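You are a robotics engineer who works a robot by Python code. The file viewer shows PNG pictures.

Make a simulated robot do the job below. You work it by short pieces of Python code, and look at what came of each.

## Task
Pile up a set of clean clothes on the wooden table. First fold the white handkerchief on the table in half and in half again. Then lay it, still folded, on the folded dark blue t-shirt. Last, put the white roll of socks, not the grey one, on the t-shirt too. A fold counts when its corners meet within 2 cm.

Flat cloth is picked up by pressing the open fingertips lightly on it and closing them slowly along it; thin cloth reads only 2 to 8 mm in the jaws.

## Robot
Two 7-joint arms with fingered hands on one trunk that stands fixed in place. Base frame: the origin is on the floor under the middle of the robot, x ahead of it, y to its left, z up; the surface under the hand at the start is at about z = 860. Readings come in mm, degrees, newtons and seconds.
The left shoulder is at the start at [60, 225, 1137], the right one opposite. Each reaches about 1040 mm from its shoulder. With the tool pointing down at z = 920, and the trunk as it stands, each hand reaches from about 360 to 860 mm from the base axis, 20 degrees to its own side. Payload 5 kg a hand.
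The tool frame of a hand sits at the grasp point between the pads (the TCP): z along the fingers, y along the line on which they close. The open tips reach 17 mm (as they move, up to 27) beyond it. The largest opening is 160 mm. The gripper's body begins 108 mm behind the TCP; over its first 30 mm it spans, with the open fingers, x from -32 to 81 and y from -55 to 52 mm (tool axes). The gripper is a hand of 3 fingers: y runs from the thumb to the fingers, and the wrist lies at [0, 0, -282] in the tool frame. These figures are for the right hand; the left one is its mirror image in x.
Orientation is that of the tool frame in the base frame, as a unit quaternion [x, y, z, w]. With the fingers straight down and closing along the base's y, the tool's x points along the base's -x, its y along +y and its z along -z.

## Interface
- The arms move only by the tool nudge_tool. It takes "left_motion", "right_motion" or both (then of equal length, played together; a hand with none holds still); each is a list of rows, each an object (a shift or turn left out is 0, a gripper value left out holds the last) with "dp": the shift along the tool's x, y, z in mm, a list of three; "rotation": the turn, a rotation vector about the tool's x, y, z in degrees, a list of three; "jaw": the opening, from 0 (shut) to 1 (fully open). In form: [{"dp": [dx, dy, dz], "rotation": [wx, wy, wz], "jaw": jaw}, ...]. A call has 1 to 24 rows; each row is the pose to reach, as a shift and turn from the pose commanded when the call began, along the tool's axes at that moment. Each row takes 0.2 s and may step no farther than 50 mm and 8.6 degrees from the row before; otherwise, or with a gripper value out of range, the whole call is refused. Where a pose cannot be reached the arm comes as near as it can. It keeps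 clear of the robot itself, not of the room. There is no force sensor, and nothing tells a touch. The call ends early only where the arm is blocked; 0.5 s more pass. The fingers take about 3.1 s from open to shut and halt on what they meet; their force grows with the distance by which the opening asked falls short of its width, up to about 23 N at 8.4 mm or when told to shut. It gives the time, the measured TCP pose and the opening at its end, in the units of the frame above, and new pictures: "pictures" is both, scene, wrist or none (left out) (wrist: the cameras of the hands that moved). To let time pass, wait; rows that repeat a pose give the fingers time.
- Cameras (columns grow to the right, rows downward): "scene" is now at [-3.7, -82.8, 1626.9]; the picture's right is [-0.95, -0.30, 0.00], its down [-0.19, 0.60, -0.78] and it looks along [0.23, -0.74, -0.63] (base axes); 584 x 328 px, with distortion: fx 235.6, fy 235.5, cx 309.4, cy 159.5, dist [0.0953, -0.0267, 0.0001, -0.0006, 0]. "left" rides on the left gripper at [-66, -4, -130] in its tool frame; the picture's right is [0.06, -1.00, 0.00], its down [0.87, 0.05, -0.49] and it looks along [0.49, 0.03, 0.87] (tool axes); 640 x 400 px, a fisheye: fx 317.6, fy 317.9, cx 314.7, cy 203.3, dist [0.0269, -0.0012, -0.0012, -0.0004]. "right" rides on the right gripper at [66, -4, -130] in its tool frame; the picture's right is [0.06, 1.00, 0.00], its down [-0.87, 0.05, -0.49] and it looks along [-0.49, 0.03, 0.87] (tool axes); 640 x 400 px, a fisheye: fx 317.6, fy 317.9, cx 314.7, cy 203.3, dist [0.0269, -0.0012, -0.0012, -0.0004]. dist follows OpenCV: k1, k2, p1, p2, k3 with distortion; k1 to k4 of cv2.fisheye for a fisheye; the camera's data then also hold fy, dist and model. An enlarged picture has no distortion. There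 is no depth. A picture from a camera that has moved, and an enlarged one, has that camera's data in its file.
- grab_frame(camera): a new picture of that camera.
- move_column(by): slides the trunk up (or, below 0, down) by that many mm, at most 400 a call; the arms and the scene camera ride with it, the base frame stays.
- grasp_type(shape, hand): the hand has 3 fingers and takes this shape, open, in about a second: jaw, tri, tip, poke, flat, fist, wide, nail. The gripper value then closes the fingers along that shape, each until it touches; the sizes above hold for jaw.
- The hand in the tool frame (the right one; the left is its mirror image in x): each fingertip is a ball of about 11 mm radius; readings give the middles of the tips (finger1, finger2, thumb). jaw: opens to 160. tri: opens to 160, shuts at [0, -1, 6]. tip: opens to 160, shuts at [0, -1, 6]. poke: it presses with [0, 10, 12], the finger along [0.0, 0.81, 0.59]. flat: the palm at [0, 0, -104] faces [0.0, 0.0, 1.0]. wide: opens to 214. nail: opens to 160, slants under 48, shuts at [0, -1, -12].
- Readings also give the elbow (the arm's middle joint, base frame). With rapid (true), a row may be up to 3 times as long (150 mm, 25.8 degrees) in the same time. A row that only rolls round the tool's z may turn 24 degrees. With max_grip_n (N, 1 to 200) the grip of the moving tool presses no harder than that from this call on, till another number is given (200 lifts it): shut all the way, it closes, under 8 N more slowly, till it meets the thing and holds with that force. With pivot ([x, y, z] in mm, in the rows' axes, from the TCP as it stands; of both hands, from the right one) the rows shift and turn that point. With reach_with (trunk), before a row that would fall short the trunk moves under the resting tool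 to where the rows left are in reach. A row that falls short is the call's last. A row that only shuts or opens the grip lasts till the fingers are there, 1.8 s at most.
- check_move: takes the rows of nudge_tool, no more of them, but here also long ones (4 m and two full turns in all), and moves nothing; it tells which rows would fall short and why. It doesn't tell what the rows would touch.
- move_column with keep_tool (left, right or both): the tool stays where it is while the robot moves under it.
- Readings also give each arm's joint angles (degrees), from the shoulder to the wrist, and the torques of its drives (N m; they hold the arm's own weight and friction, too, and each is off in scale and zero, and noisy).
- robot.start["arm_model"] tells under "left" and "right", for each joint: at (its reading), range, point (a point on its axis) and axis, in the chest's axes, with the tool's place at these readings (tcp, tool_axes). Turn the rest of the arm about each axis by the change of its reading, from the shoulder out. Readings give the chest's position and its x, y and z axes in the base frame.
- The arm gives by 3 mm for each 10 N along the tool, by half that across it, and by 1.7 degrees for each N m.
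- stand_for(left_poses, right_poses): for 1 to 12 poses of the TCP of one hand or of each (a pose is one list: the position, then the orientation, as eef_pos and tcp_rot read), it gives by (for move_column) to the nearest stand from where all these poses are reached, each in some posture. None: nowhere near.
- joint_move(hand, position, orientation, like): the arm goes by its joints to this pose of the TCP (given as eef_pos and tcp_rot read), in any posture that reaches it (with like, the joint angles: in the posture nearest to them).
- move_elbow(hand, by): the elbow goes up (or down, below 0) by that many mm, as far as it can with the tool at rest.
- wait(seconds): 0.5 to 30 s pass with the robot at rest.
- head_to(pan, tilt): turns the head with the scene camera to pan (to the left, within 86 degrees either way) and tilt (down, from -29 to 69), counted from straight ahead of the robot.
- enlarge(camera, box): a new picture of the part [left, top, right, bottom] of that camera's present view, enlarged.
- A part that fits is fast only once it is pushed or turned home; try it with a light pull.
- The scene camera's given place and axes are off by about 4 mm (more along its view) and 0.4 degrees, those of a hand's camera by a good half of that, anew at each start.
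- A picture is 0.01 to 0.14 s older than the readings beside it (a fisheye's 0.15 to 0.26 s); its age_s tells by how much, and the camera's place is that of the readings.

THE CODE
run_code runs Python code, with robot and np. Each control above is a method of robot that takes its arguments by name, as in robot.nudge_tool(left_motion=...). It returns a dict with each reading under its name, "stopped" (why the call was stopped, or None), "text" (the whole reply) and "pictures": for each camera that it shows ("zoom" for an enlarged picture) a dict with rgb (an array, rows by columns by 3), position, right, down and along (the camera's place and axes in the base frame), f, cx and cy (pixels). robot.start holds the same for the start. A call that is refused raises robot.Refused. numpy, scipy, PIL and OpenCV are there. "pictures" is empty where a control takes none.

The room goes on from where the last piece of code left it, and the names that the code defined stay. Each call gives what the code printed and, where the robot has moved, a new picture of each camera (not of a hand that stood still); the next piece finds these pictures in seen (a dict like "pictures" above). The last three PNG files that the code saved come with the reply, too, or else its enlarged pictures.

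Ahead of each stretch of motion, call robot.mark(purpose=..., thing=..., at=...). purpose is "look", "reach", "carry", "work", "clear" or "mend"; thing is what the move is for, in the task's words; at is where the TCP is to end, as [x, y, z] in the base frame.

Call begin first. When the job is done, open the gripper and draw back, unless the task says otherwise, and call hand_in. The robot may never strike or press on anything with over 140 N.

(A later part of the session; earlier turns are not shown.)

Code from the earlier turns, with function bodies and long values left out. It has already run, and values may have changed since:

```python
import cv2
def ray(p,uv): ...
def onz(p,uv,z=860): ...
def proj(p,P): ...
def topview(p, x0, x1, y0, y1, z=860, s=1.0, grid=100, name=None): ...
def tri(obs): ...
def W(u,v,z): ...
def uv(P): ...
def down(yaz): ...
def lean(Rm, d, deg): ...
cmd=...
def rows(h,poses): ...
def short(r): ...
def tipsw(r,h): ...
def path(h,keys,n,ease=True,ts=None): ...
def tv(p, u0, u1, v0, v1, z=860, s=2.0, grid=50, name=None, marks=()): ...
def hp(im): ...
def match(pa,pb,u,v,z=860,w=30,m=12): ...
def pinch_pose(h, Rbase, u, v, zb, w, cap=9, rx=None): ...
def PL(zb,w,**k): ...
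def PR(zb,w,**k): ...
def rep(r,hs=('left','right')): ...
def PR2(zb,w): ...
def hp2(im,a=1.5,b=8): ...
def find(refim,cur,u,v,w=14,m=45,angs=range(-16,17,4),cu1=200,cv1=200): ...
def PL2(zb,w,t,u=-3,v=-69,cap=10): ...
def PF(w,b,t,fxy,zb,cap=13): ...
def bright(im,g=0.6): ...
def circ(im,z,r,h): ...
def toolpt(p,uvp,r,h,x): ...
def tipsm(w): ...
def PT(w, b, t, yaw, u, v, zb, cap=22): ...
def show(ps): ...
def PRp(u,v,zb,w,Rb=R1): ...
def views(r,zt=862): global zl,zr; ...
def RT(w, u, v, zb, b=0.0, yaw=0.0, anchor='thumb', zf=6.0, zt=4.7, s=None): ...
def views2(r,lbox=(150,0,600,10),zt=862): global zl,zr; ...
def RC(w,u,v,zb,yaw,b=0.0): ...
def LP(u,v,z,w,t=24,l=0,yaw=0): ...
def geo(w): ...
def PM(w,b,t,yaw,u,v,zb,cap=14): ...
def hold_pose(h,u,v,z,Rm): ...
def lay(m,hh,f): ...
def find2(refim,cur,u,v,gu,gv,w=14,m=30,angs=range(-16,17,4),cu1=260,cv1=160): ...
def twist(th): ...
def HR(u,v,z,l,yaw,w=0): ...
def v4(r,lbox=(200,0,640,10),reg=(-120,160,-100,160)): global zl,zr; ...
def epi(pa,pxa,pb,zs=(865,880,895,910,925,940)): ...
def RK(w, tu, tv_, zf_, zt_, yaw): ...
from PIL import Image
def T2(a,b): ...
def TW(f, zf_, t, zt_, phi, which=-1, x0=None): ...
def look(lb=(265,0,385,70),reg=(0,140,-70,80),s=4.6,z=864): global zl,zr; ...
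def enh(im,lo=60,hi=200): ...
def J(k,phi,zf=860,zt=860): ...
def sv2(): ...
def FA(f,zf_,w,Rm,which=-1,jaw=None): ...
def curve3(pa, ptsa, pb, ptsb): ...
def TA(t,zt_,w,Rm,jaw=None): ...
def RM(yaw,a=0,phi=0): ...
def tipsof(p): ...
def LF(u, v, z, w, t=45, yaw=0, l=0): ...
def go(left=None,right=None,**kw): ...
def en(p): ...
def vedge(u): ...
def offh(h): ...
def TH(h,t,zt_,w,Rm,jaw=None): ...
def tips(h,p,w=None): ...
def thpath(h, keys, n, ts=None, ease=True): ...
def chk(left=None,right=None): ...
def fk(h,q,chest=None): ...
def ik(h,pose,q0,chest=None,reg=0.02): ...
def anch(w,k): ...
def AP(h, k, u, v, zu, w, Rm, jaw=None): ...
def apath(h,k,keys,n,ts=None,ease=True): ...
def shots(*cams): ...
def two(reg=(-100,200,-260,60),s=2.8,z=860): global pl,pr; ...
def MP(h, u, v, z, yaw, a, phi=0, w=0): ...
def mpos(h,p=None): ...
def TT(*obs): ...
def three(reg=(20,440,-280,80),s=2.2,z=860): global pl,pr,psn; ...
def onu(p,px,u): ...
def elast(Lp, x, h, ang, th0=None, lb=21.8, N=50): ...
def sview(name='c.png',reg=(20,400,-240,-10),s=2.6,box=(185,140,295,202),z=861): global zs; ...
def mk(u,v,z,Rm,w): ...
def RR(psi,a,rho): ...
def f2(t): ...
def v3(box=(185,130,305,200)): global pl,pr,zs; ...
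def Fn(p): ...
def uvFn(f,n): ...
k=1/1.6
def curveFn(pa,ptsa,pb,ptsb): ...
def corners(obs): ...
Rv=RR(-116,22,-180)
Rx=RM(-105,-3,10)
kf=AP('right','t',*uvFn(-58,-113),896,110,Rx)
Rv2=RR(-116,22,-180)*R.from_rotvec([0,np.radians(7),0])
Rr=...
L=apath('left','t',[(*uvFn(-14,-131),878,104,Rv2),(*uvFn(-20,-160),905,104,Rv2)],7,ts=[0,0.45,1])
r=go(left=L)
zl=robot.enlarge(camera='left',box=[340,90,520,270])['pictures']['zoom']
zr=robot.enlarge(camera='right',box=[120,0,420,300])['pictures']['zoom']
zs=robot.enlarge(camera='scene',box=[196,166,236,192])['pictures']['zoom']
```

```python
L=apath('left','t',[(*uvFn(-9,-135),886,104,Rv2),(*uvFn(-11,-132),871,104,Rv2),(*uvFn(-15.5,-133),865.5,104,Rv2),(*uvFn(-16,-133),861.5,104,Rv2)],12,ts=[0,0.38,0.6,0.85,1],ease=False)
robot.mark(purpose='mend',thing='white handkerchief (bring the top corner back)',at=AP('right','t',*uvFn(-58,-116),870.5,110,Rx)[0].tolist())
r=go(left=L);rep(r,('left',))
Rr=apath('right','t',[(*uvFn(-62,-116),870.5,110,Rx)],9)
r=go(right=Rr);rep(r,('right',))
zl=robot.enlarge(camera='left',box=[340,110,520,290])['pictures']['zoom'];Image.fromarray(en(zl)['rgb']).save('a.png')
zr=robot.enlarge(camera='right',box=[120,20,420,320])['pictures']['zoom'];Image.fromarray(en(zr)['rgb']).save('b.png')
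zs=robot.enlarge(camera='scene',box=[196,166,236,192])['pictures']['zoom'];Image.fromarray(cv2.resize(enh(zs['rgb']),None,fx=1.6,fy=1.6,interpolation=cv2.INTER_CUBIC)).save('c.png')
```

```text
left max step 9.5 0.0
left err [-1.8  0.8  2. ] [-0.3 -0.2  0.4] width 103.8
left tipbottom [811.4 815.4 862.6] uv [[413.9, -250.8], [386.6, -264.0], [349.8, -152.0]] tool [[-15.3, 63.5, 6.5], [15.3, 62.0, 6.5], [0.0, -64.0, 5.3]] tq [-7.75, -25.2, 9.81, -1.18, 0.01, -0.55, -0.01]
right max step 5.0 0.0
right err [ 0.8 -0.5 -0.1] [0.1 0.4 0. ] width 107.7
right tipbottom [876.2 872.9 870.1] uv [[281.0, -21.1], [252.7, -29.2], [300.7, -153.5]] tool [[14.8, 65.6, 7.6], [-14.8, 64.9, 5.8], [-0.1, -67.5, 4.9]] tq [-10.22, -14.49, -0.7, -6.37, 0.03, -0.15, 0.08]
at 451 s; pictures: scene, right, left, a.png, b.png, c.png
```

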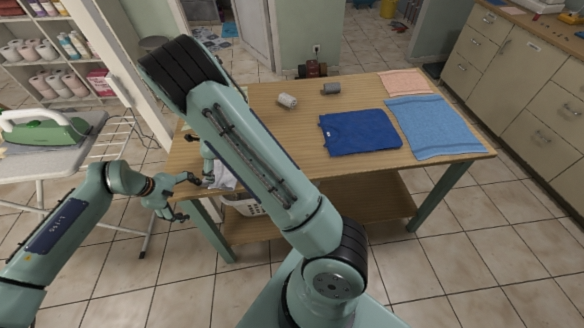

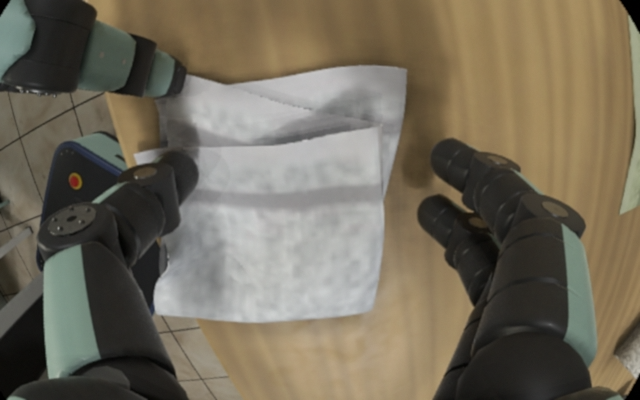

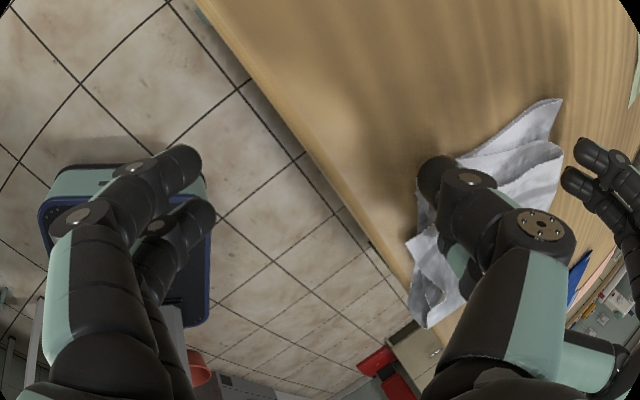

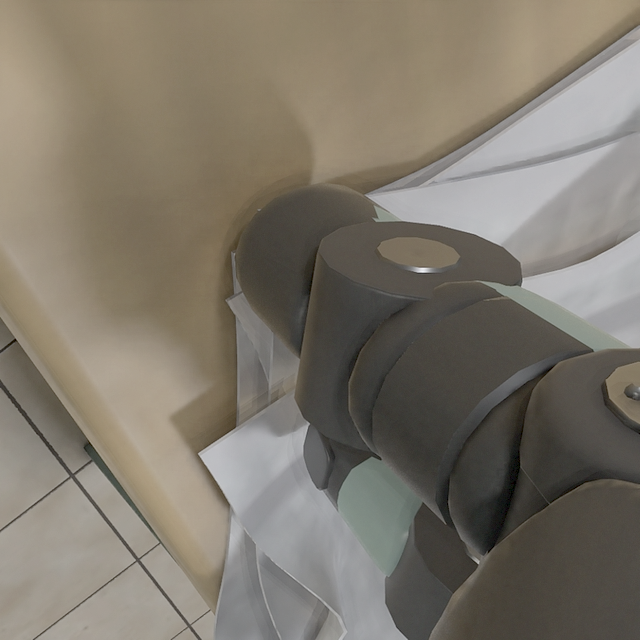

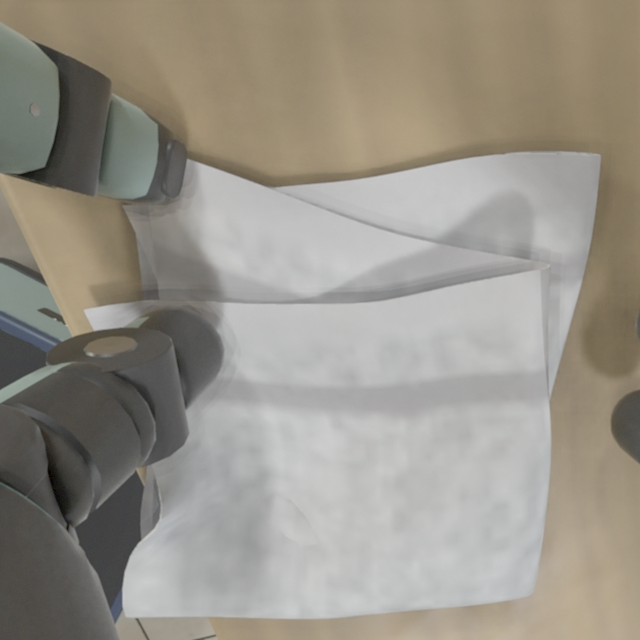

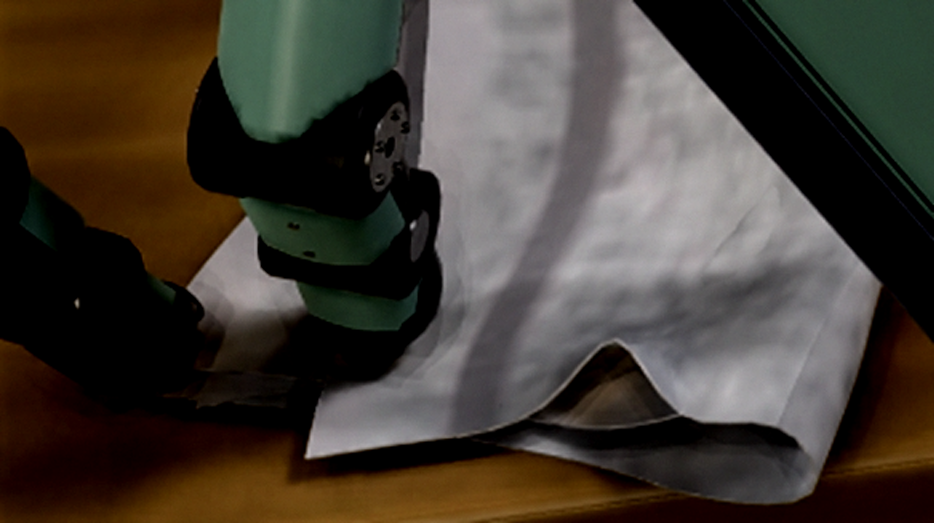

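```python
t=TT((zl,(198,455)),(zs,(305*k,458*k)),(zr,(84,309)));print('D',t,Fn(t[0]));Dp=np.array(Fn(t[0]))
print('D short edge',[Fn(q) for q in uv(onz(zl,np.array([(198,455),(240,425),(290,392)],float),t[1]))],'F edge',[Fn(q) for q in uv(onz(zl,np.array([(215,482),(236,515)],float),t[1]-2))])
print('C edge',[Fn(q) for q in uv(onz(zl,np.array([(232,255),(237,340),(237,420),(228,540)],float),861.5))])
Rr=apath('right','t',[(*uvFn(-63,-114),888,110,Rx),(*uvFn(-85,-45),925,110,RM(-105,0,8))],9,ts=[0,0.3,1])
r=go(right=Rr)
L=apath('left','t',[(*uvFn(-17,-134),880,104,Rv2),(*uvFn(Dp[0]-5,Dp[1]+3),886,104,Rv)],8,ts=[0,0.35,1])
r=go(left=L);rep(r)
zl=robot.enlarge(camera='left',box=[350,80,520,250])['pictures']['zoom'];Image.fromarray(en(zl)['rgb']).save('a.png')
zr=robot.enlarge(camera='right',box=[60,20,360,320])['pictures']['zoom'];Image.fromarray(en(zr)['rgb']).save('b.png')
zs=robot.enlarge(camera='scene',box=[196,166,236,192])['pictures']['zoom'];Image.fromarray(cv2.resize(enh(zs['rgb']),None,fx=1.6,fy=1.6,interpolation=cv2.INTER_CUBIC)).save('c.png')
```

```text
D ([317.7, -183.3], 867.0, [1.7, 1.9, 1.8]) [-57.1, -150.9]
D short edge [[-58.0, -152.2], [-54.9, -143.0], [-51.9, -132.0]] F edge [[-70.8, -146.2], [-84.3, -140.3]]
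C edge [[-19.5, -143.1], [-39.1, -140.6], [-60.2, -139.1], [-97.2, -138.9]]
right max step 17.3 0.7
right err [-1.  -0.7  0.8] [0.3 0.  0. ] width 107.7
left max step 12.5 1.7
left err [-1.1  0.4  2.1] [-0.2 -0.   0.3] width 103.8
left tipbottom [837.9 838.5 887.1] uv [[377.0, -280.7], [348.8, -292.7], [312.2, -181.4]] tool [[-15.3, 63.5, 6.5], [15.3, 62.0, 6.5], [0.0, -64.0, 5.3]] tq [-8.03, -21.81, 10.55, -1.96, -0.26, -0.61, -0.1]
right tipbottom [924.5 922.1 925.6] uv [[232.9, 36.2], [204.5, 27.9], [252.7, -96.3]] tool [[14.8, 65.6, 7.6], [-14.8, 64.9, 5.8], [-0.1, -67.5, 4.9]] tq [-10.85, -15.05, -1.05, -7.3, 0.14, 0.08, 0.1]
at 455 s; pictures: scene, right, left, a.png, b.png, c.png
```

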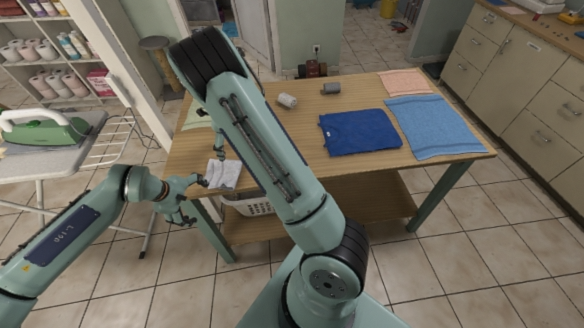

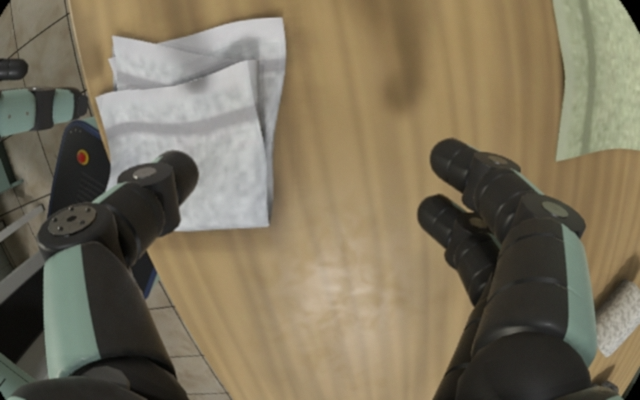

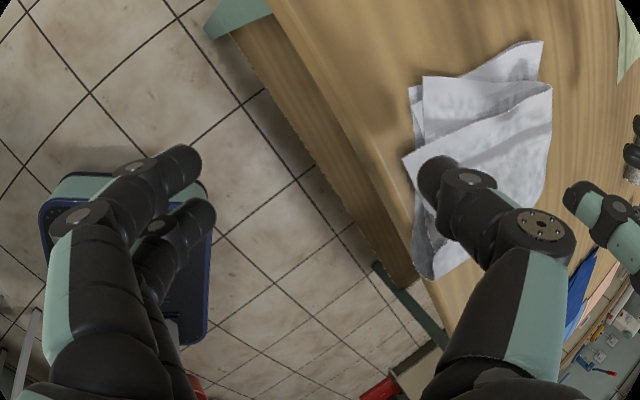

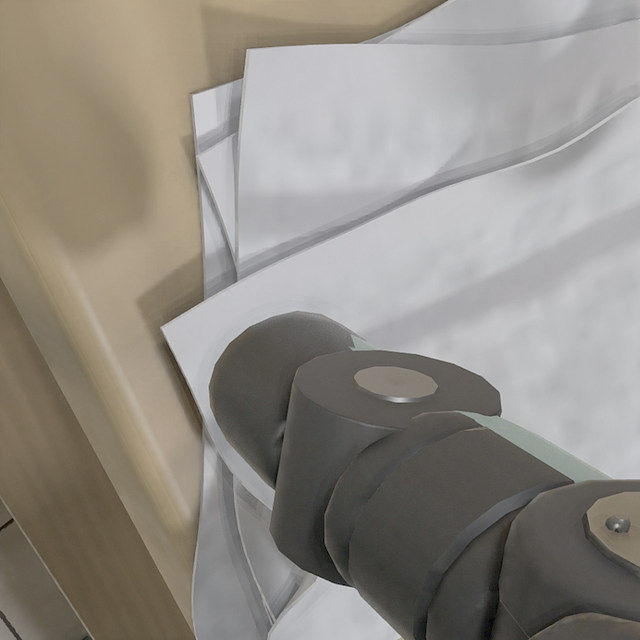

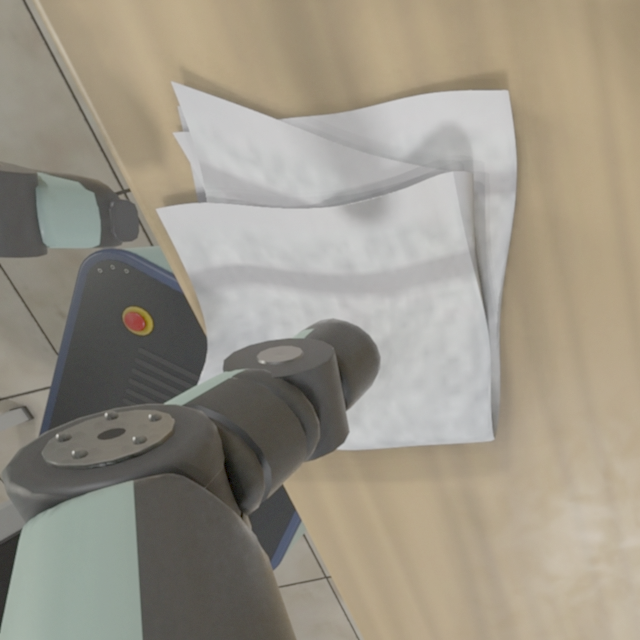

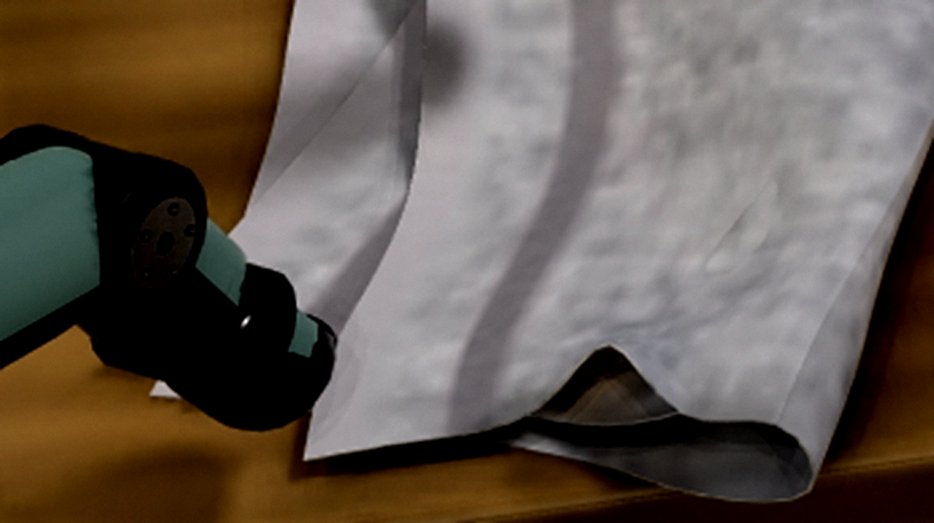

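```python
L=apath('left','t',[(*uvFn(-61,-147.5),870,104,Rv),(*uvFn(-61,-147.5),859.2,104,Rv)],6,ts=[0,0.5,1])
r=go(left=L);rep(r,('left',))
L=apath('left','t',[(*uvFn(-27,-150.5),859.2,104,Rv)],8)
r=go(left=L);rep(r,('left',))
zl=robot.enlarge(camera='left',box=[350,100,520,270])['pictures']['zoom'];Image.fromarray(en(zl)['rgb']).save('a.png')
zr=robot.enlarge(camera='right',box=[60,0,300,240])['pictures']['zoom'];Image.fromarray(en(zr)['rgb']).save('b.png')
zs=robot.enlarge(camera='scene',box=[196,166,236,192])['pictures']['zoom'];Image.fromarray(cv2.resize(enh(zs['rgb']),None,fx=1.6,fy=1.6,interpolation=cv2.INTER_CUBIC)).save('c.png')
```

```text
left max step 5.9 0.0
left err [-0.2  0.8  2.5] [-0.2 -0.   0.3] width 103.8
left tipbottom [811.5 812.1 860.7] uv [[378.9, -279.6], [350.7, -291.7], [314.0, -180.3]] tool [[-15.3, 63.5, 6.5], [15.3, 62.0, 6.5], [0.0, -64.0, 5.3]] tq [-7.27, -21.56, 9.64, -2.21, -0.38, -0.56, -0.2]
left max step 5.3 0.0
left err [0.3 0.5 3.2] [-0.2 -0.   0.3] width 103.9
left tipbottom [812.2 812.8 861.4] uv [[411.9, -269.9], [383.7, -281.9], [347.0, -170.6]] tool [[-15.3, 63.5, 6.5], [15.3, 62.0, 6.5], [0.0, -64.0, 5.3]] tq [-7.22, -23.85, 10.01, -2.22, -0.21, -0.58, -0.13]
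at 458 s; pictures: scene, left, a.png, b.png, c.png
```

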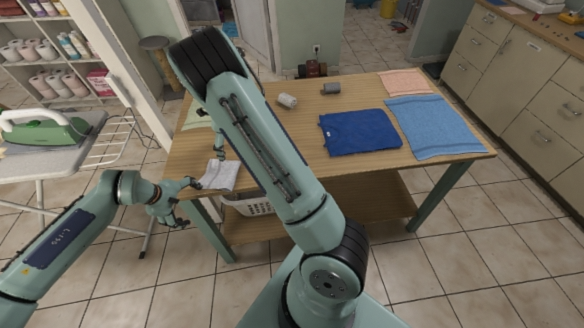

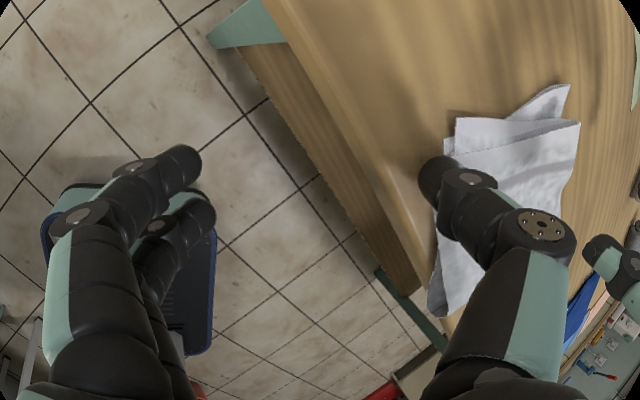

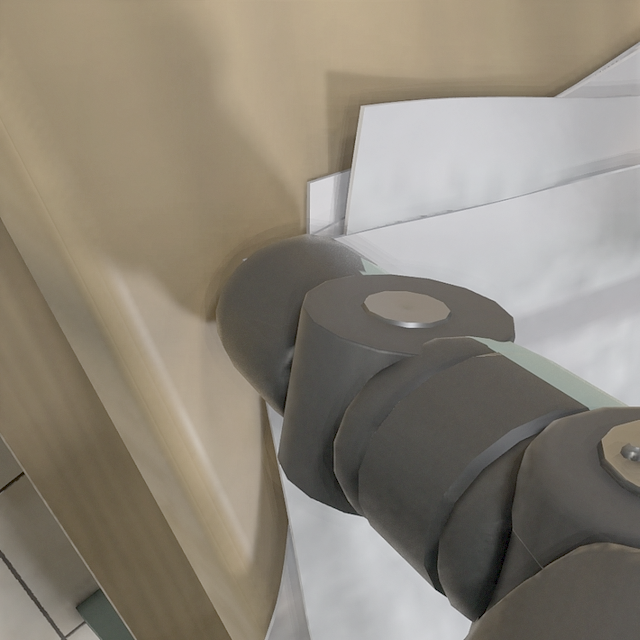

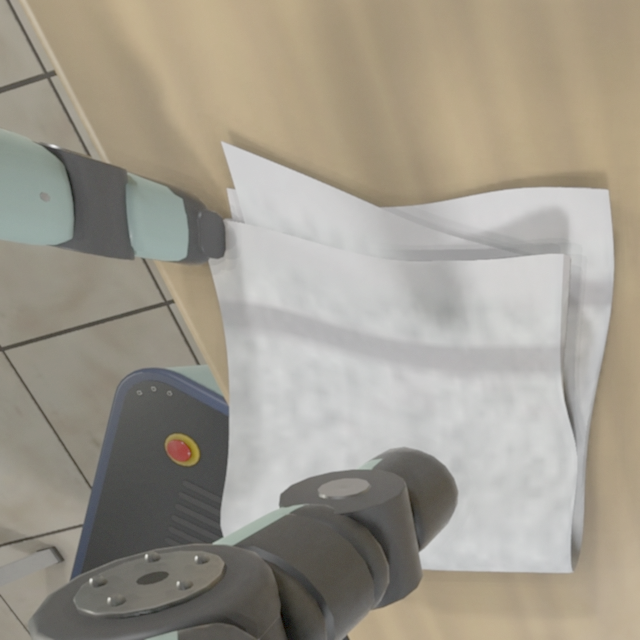

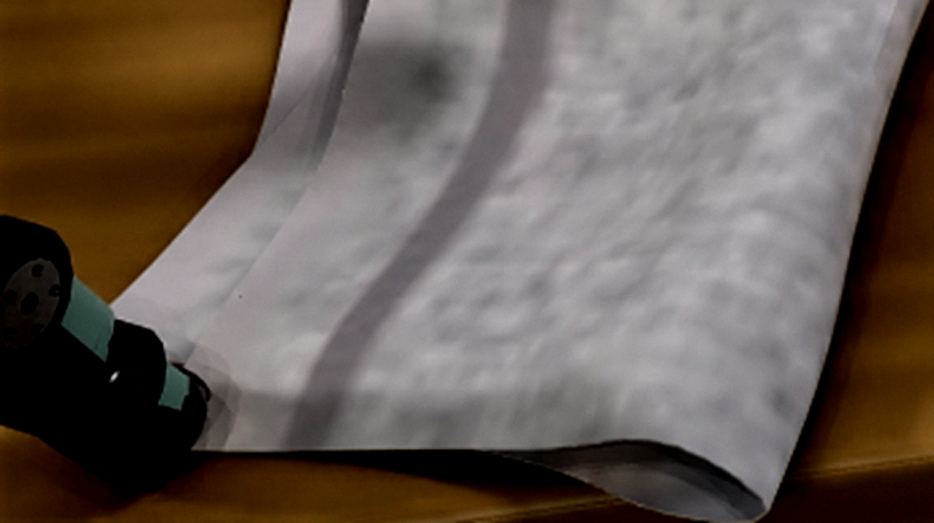

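```python
P=corners({'C':[(zl,(308,181)),(zr,(227,189))],'A':[(zl,(361,105)),(zr,(220,140))]})
print('D tip',[Fn(q) for q in uv(onz(zl,np.array([(243,260),(335,238),(420,218),(640,166)],float),864))])
print('D short',[Fn(q) for q in uv(onz(zr,np.array([(226,219),(300,238),(400,260),(565,254)],float),869))])
print('Eb',Fn(np.ravel(uv(onz(zr,(608,190),863)))),'K',Fn(np.ravel(uv(onz(zr,(573,573),872)))),'M',Fn(np.ravel(uv(onz(zs,(765*k,515*k),870)))))
```

```text
C ([355.4, -157.0], 861.0, [0.1, 0.1]) [-12.5, -139.5]
A ([366.2, -149.4], 866.8, [0.1, 0.1]) [0.3, -136.2]
{'CA': (13.2, 14.4)}
D tip [[-20.5, -154.2], [-22.2, -135.9], [-24.0, -117.7], [-29.0, -64.3]]
D short [[-22.3, -135.4], [-24.0, -111.6], [-25.3, -78.6], [-14.4, -23.3]]
Eb [7.6, -11.8] K [-131.0, -8.4] M [-148.6, -144.1]
at 458 s; pictures: none, as the robot has not moved
```

```python
L=apath('left','t',[(*uvFn(-27,-146),860.2,104,Rv),(*uvFn(-27,-141),864.5,104,Rv),(*uvFn(-27,-138),872,104,Rv),(*uvFn(-25,-138),892,104,Rv)],11,ts=[0,0.25,0.5,0.7,1],ease=False)
r=go(left=L);rep(r,('left',))
def c3(lb=(350,100,500,250),rb=(60,0,300,240),sb=(196,166,236,192)):
    global zl,zr,zs
    zl=robot.enlarge(camera='left',box=list(lb))['pictures']['zoom'];Image.fromarray(en(zl)['rgb']).save('a.png')
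    zr=robot.enlarge(camera='right',box=list(rb))['pictures']['zoom'];Image.fromarray(enh(zr['rgb'])).save('b.png')
    zs=robot.enlarge(camera='scene',box=list(sb))['pictures']['zoom'];Image.fromarray(cv2.resize(enh(zs['rgb']),None,fx=1.6,fy=1.6,interpolation=cv2.INTER_CUBIC)).save('c.png')
c3()
```

```text
left max step 7.3 0.0
left err [-1.9  0.3  2.1] [-0.2 -0.   0.3] width 103.4
left tipbottom [843.9 844.5 893.1] uv [[407.7, -258.9], [379.5, -270.9], [342.8, -159.6]] tool [[-15.3, 63.5, 6.5], [15.3, 62.0, 6.5], [0.0, -64.0, 5.3]] tq [-8.76, -24.46, 11.14, -2.7, -0.07, -0.5, -0.29]
at 461 s; pictures: scene, left, a.png, b.png, c.png
```

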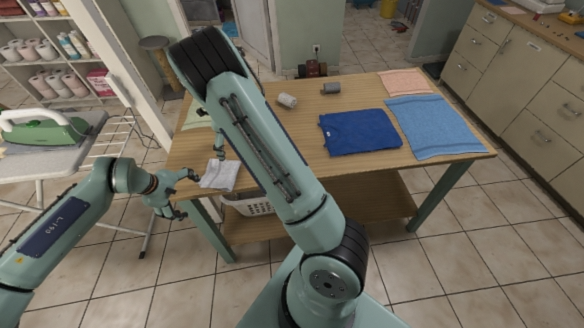

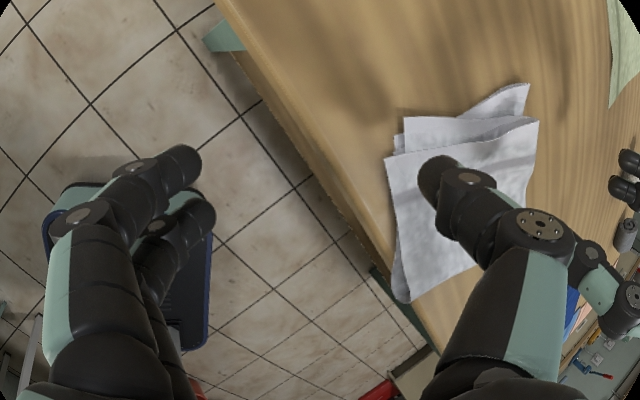

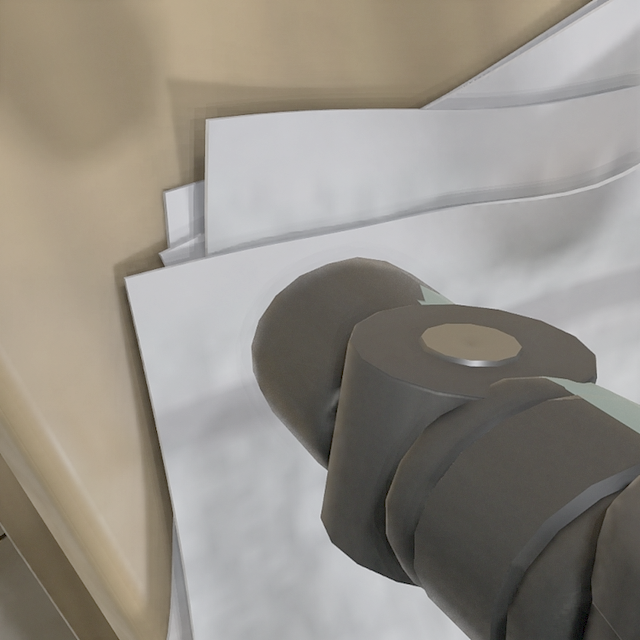

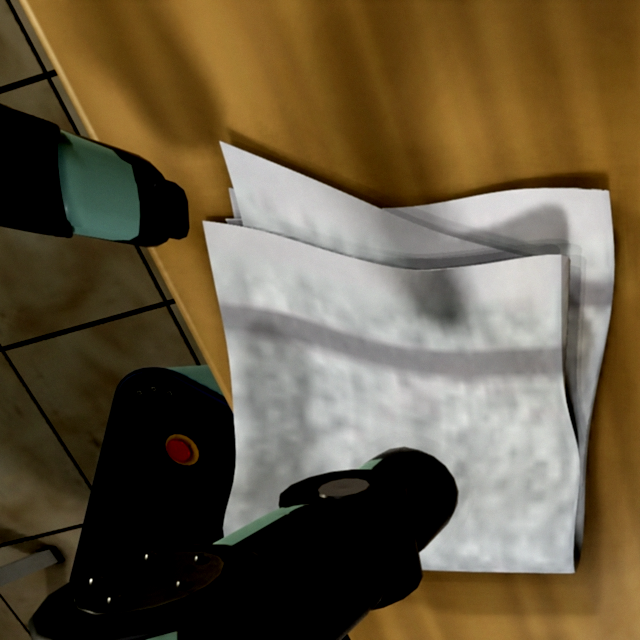

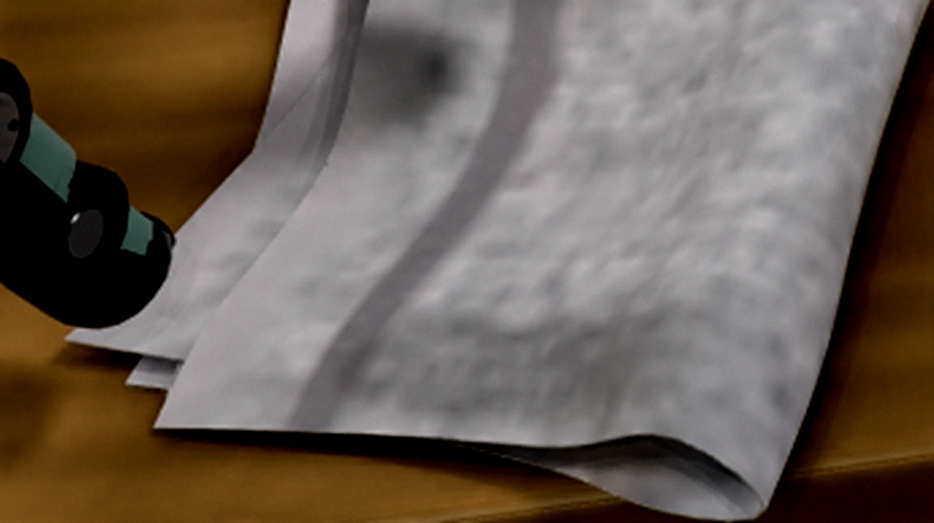

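```python
import inspect
c3()
for h in cmd: print(h,uv(cmd[h][0]),cmd[h][0][2],cmd[h][2]*160)
```

```text
left [ 370.6 -213.2] 882.7575487312613 104.0
right [235.9 -30.9] 940.3125079927975 110.0
at 461 s; pictures: a.png, b.png, c.png
```

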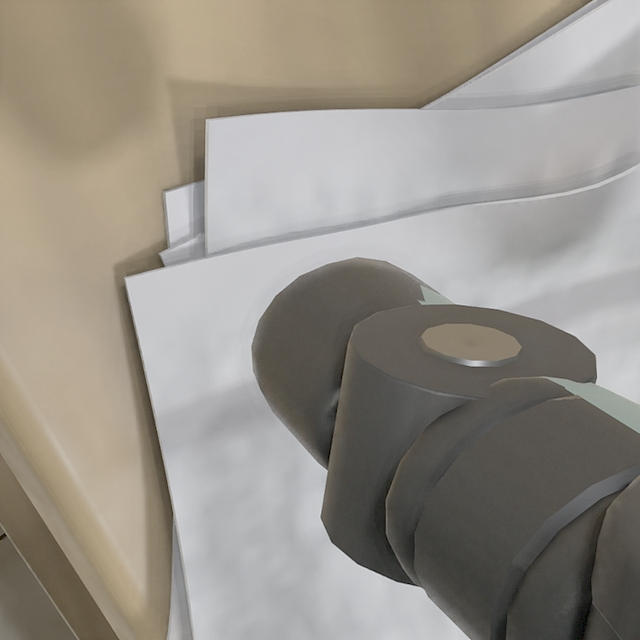

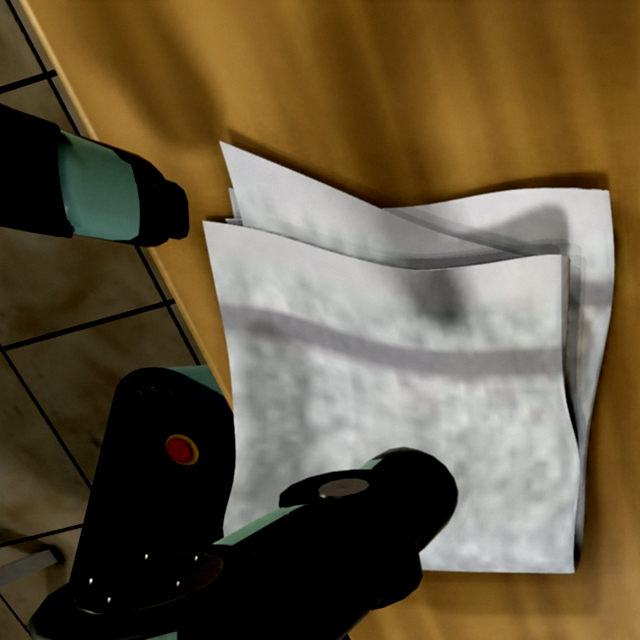

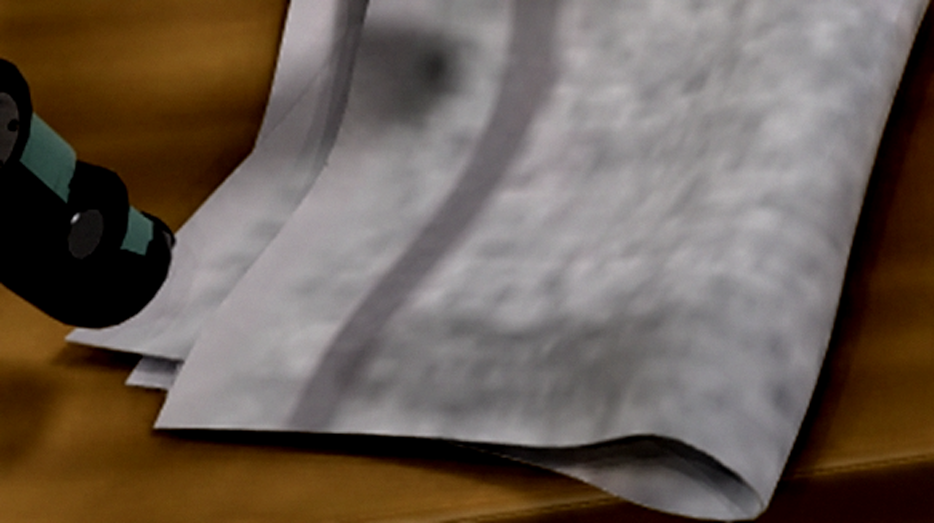

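```python
k=1/1.6
P=corners({'A':[(zl,(205,118)),(zr,(219,140)),(zs,(65*k,340*k))],'C':[(zl,(163,190)),(zr,(227,189)),(zs,(125*k,385*k))],'B':[(zl,(159,251)),(zr,(224,218))],'D':[(zl,(125,277)),(zr,(203,221)),(zs,(153*k,428*k))]})
s=robot.grab_frame(camera='scene')['pictures']['scene']
Image.fromarray(cv2.resize(s['rgb'],None,fx=2,fy=2,interpolation=cv2.INTER_CUBIC)).save('a.png')
l=robot.grab_frame(camera='left')['pictures']['left'];Image.fromarray(en(l)['rgb']).save('b.png')
r_=robot.grab_frame(camera='right')['pictures']['right'];Image.fromarray(r_['rgb']).save('c.png')
```

```text
A ([364.6, -150.0], 867.1, [1.9, 1.8, 1.0]) [-1.4, -136.2]
C ([354.3, -157.6], 861.0, [1.4, 1.2, 0.9]) [-13.8, -139.7]
B ([346.5, -162.9], 861.6, [1.4, 1.4]) [-22.9, -141.9]
D ([346.7, -169.5], 862.7, [1.7, 1.5, 0.7]) [-25.1, -148.2]
{'AC': (12.8, 14.2), 'AB': (22.2, 22.9), 'AD': (26.5, 26.8), 'CB': (9.4, 9.4), 'CD': (14.1, 14.2), 'BD': (6.6, 6.7)}
at 461 s; pictures: a.png, b.png, c.png
```

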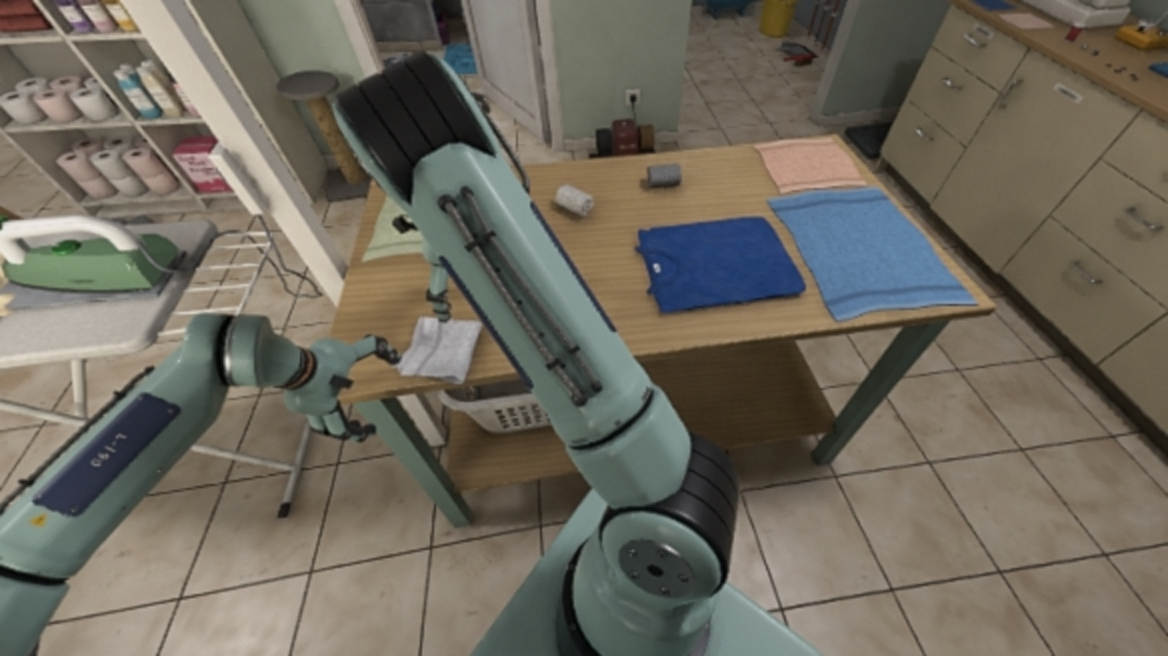

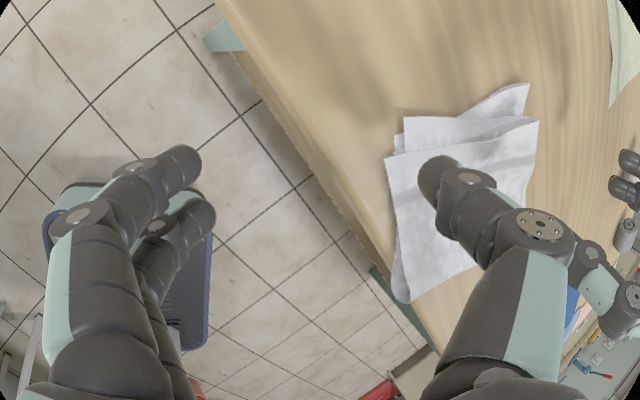

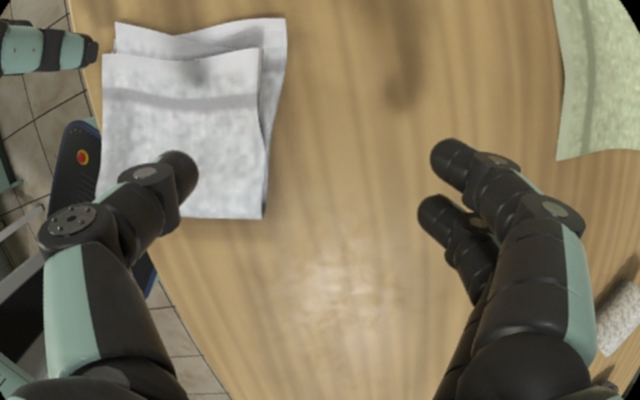

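```python
def K_(F,n,z,w=104,Rm=None):
    u,v=uvFn(F,n);return (u,v,z,w,Rv2 if Rm is None else Rm)
print(uvFn(-4,-124))
robot.mark(purpose='work',thing='white handkerchief',at=list(map(float,AP('left','t',*K_(-14,-132,860.5))[0])))
p=apath('left','t',[K_(-6,-125,878),K_(-3,-124,868),K_(-3,-124,859.5)],6)
r=go(left=p);rep(r,['left'])
p=apath('left','t',[K_(-14,-131,860.5)],6)
r=go(left=p);rep(r,['left'])
c3()
```

```text
[ 357.904 -139.472]
left max step 9.0 2.4
left err [-1.5  1.7  3.1] [-0.2 -0.1  0.3] width 103.4
left tipbottom [810.6 814.6 861.6] uv [[423.9, -238.2], [396.6, -251.4], [359.6, -139.5]] tool [[-15.3, 63.5, 6.5], [15.3, 62.0, 6.5], [0.0, -64.0, 5.3]] tq [-7.76, -25.36, 8.24, -1.9, -0.19, -0.49, -0.02]
left max step 2.7 0.0
left err [-0.6  0.1  1.2] [-0.2 -0.2  0.4] width 103.5
left tipbottom [809.7 813.7 860.7] uv [[415.6, -247.0], [388.2, -260.2], [351.4, -148.2]] tool [[-15.3, 63.5, 6.5], [15.3, 62.0, 6.5], [0.0, -64.0, 5.3]] tq [-7.51, -25.22, 10.13, -1.37, 0.1, -0.4, -0.06]
at 464 s; pictures: scene, left, a.png, b.png, c.png
```

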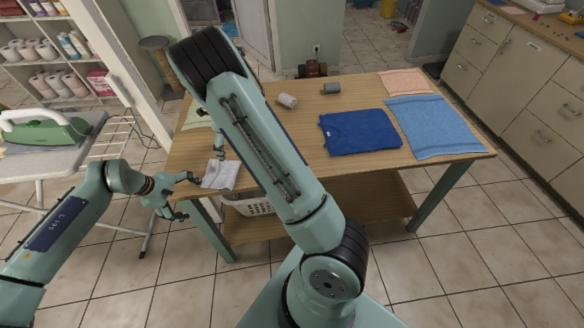

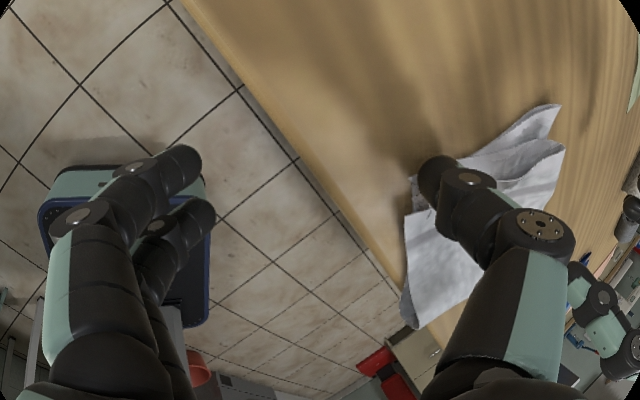

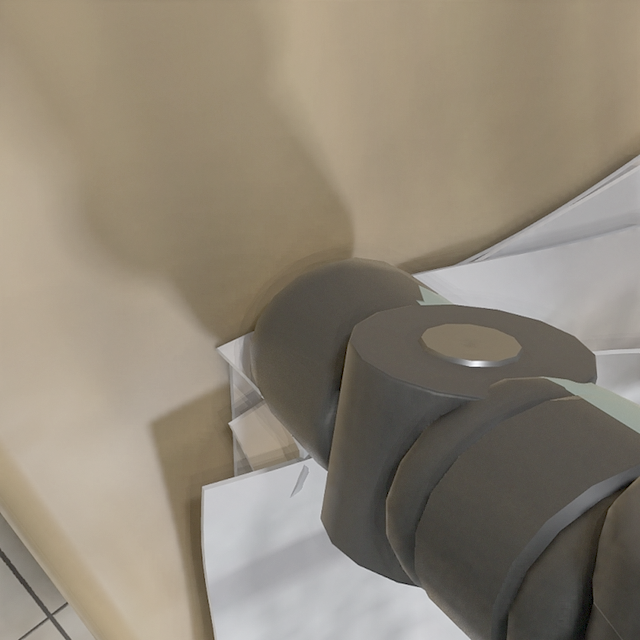

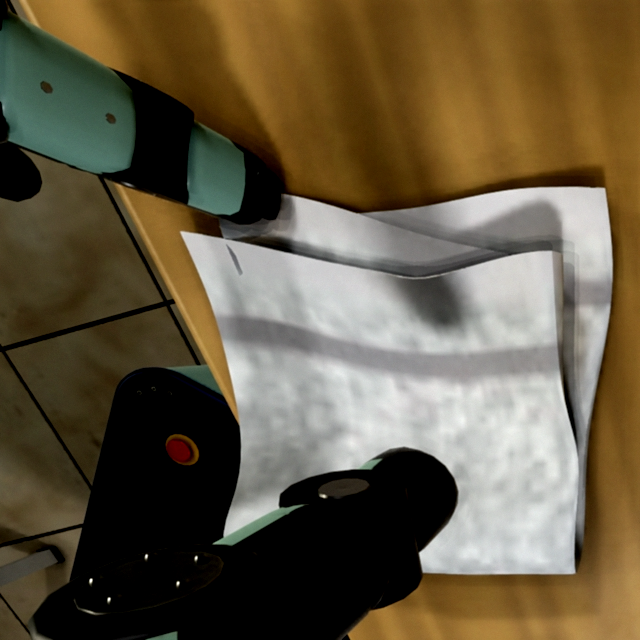

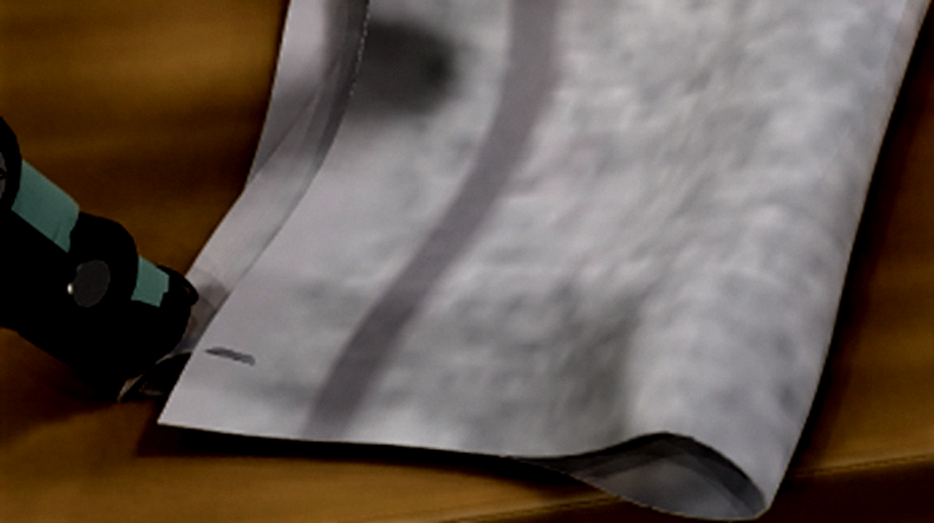

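```python
P=corners({'D':[(zl,(201,486)),(zr,(180,231)),(zs,(159*k,423*k))],'X':[(zl,(217,346)),(zs,(120*k,400*k))]})
for px in [(217,346),(229,420)]:
    for z in (860,862,866):
        X=onz(zl,np.array([px],float),z)[0];print(px,z,Fn(np.ravel(uv(X))))
```

```text
D ([343.2, -173.5], 869.9, [1.4, 1.5, 0.9]) [-29.7, -150.7]
X ([354.1, -161.4], 861.7, [0.6, 0.6]) [-15.3, -143.2]
{'DX': (16.3, 18.2)}
(217, 346) 860 [-16.6, -142.6]
(217, 346) 862 [-14.8, -144.2]
(217, 346) 866 [-11.4, -147.2]
(229, 420) 860 [-30.9, -139.8]
(229, 420) 862 [-28.9, -141.4]
(229, 420) 866 [-24.9, -144.6]
at 464 s; pictures: none, as the robot has not moved
```

```python
Rr=cmd['right'][1]
def KR(F,n,z,w=110,Rm=None):
    u,v=uvFn(F,n);return (u,v,z,w,Rr if Rm is None else Rm)
robot.mark(purpose='work',thing='white handkerchief',at=list(map(float,AP('right','t',*KR(-44,-80,866))[0])))
p=apath('right','t',[KR(-52,-84,890),KR(-49,-88,876),KR(-49,-88,866)],8)
chk(right=p)
r=go(right=p);rep(r,['left','right'])
c3(lb=(350,120,500,270),rb=(0,0,300,300))
```

```text
right max step 13.2 0.0
every row is in reach
right fingertips at the last pose, as now bent (base frame): [[711.0, -409.0, 878.0], [685.0, -423.0, 874.0], [636.0, -300.0, 878.0]]
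right err [ 0.1 -0.1  1.4] [0.2 0.  0. ] width 107.7
left tipbottom [809.7 813.7 860.7] uv [[415.7, -247.2], [388.4, -260.4], [351.4, -148.4]] tool [[-15.3, 63.5, 6.5], [15.3, 62.0, 6.5], [0.0, -64.0, 5.3]] tq [-8.03, -25.03, 9.52, -2.27, 0.14, -0.49, -0.12]
right tipbottom [866.  863.6 867.1] uv [[283.0, 9.1], [254.7, 0.8], [302.8, -123.4]] tool [[14.8, 65.6, 7.6], [-14.8, 64.9, 5.8], [-0.1, -67.5, 4.9]] tq [-11.1, -15.61, -1.87, -7.44, 0.06, 0.23, 0.14]
at 466 s; pictures: scene, right, a.png, b.png, c.png
```

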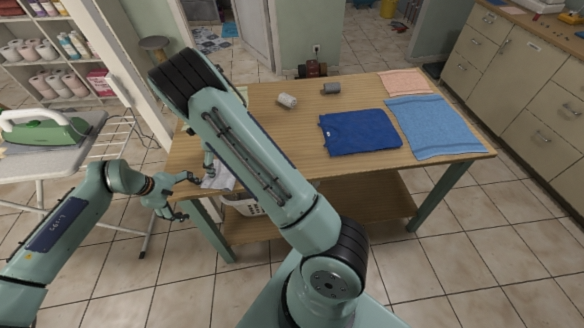

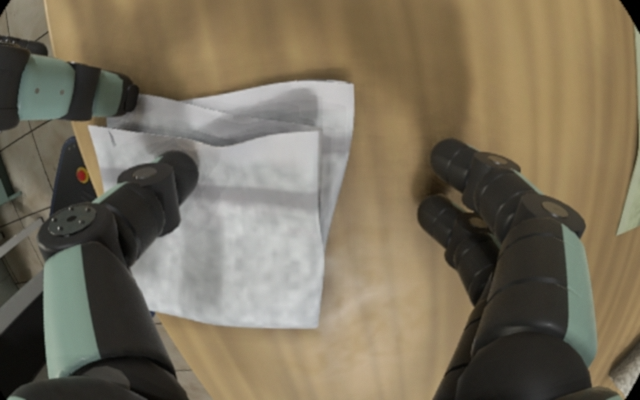

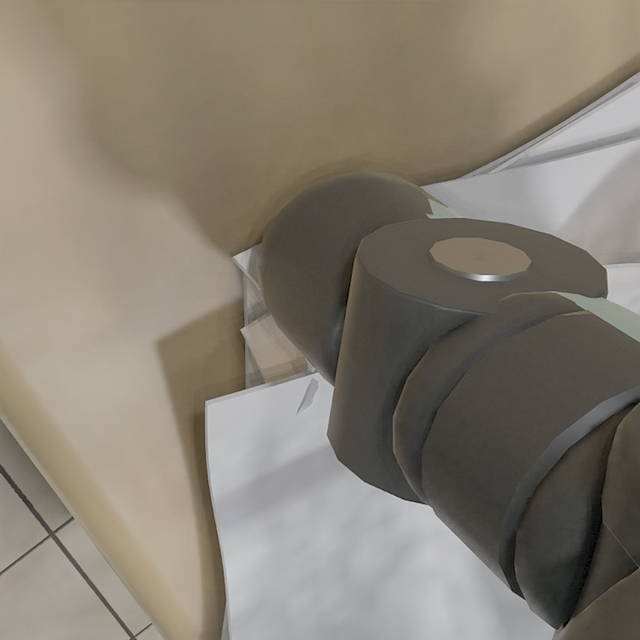

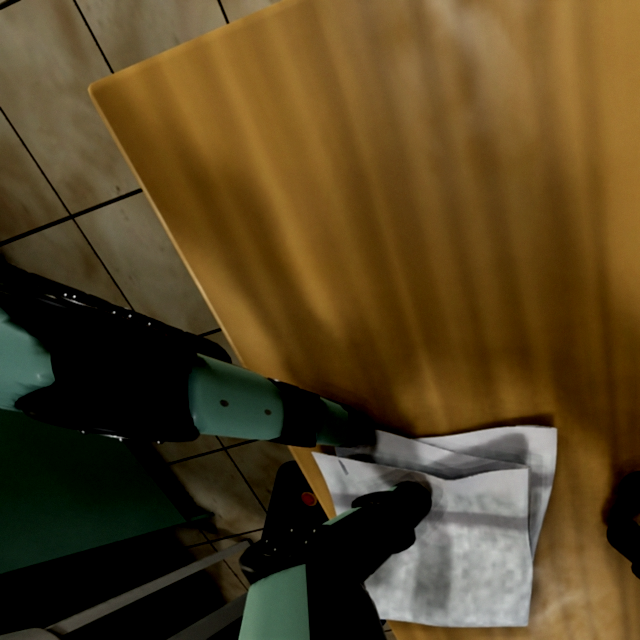

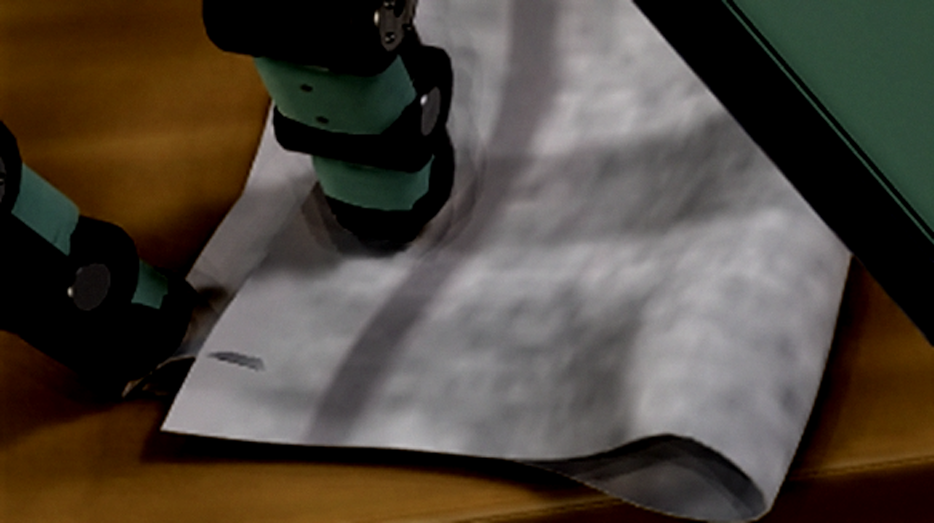

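```python
p=apath('right','t',[KR(-43,-77,866.3)],6)
r=go(right=p);rep(r,['left','right'])
c3(lb=(350,120,500,270),rb=(40,60,240,260))
```

```text
right max step 2.6 0.0
right err [ 0.4 -0.1  1.2] [ 0.2  0.  -0.1] width 107.7
left tipbottom [809.4 813.4 861.6] uv [[415.7, -247.2], [388.4, -260.4], [351.0, -148.1]] tool [[-15.3, 63.5, 6.5], [15.3, 62.0, 6.5], [0.3, -64.8, 4.4]] tq [-9.16, -25.83, 9.48, -2.4, 0.04, -0.5, -0.15]
right tipbottom [866.1 863.7 867.2] uv [[284.8, 21.7], [256.4, 13.3], [304.8, -110.7]] tool [[14.8, 65.6, 7.6], [-14.8, 64.9, 5.8], [-0.1, -67.5, 4.9]] tq [-11.19, -16.51, -1.63, -7.38, 0.04, 0.02, 0.12]
at 468 s; pictures: scene, right, a.png, b.png, c.png
```

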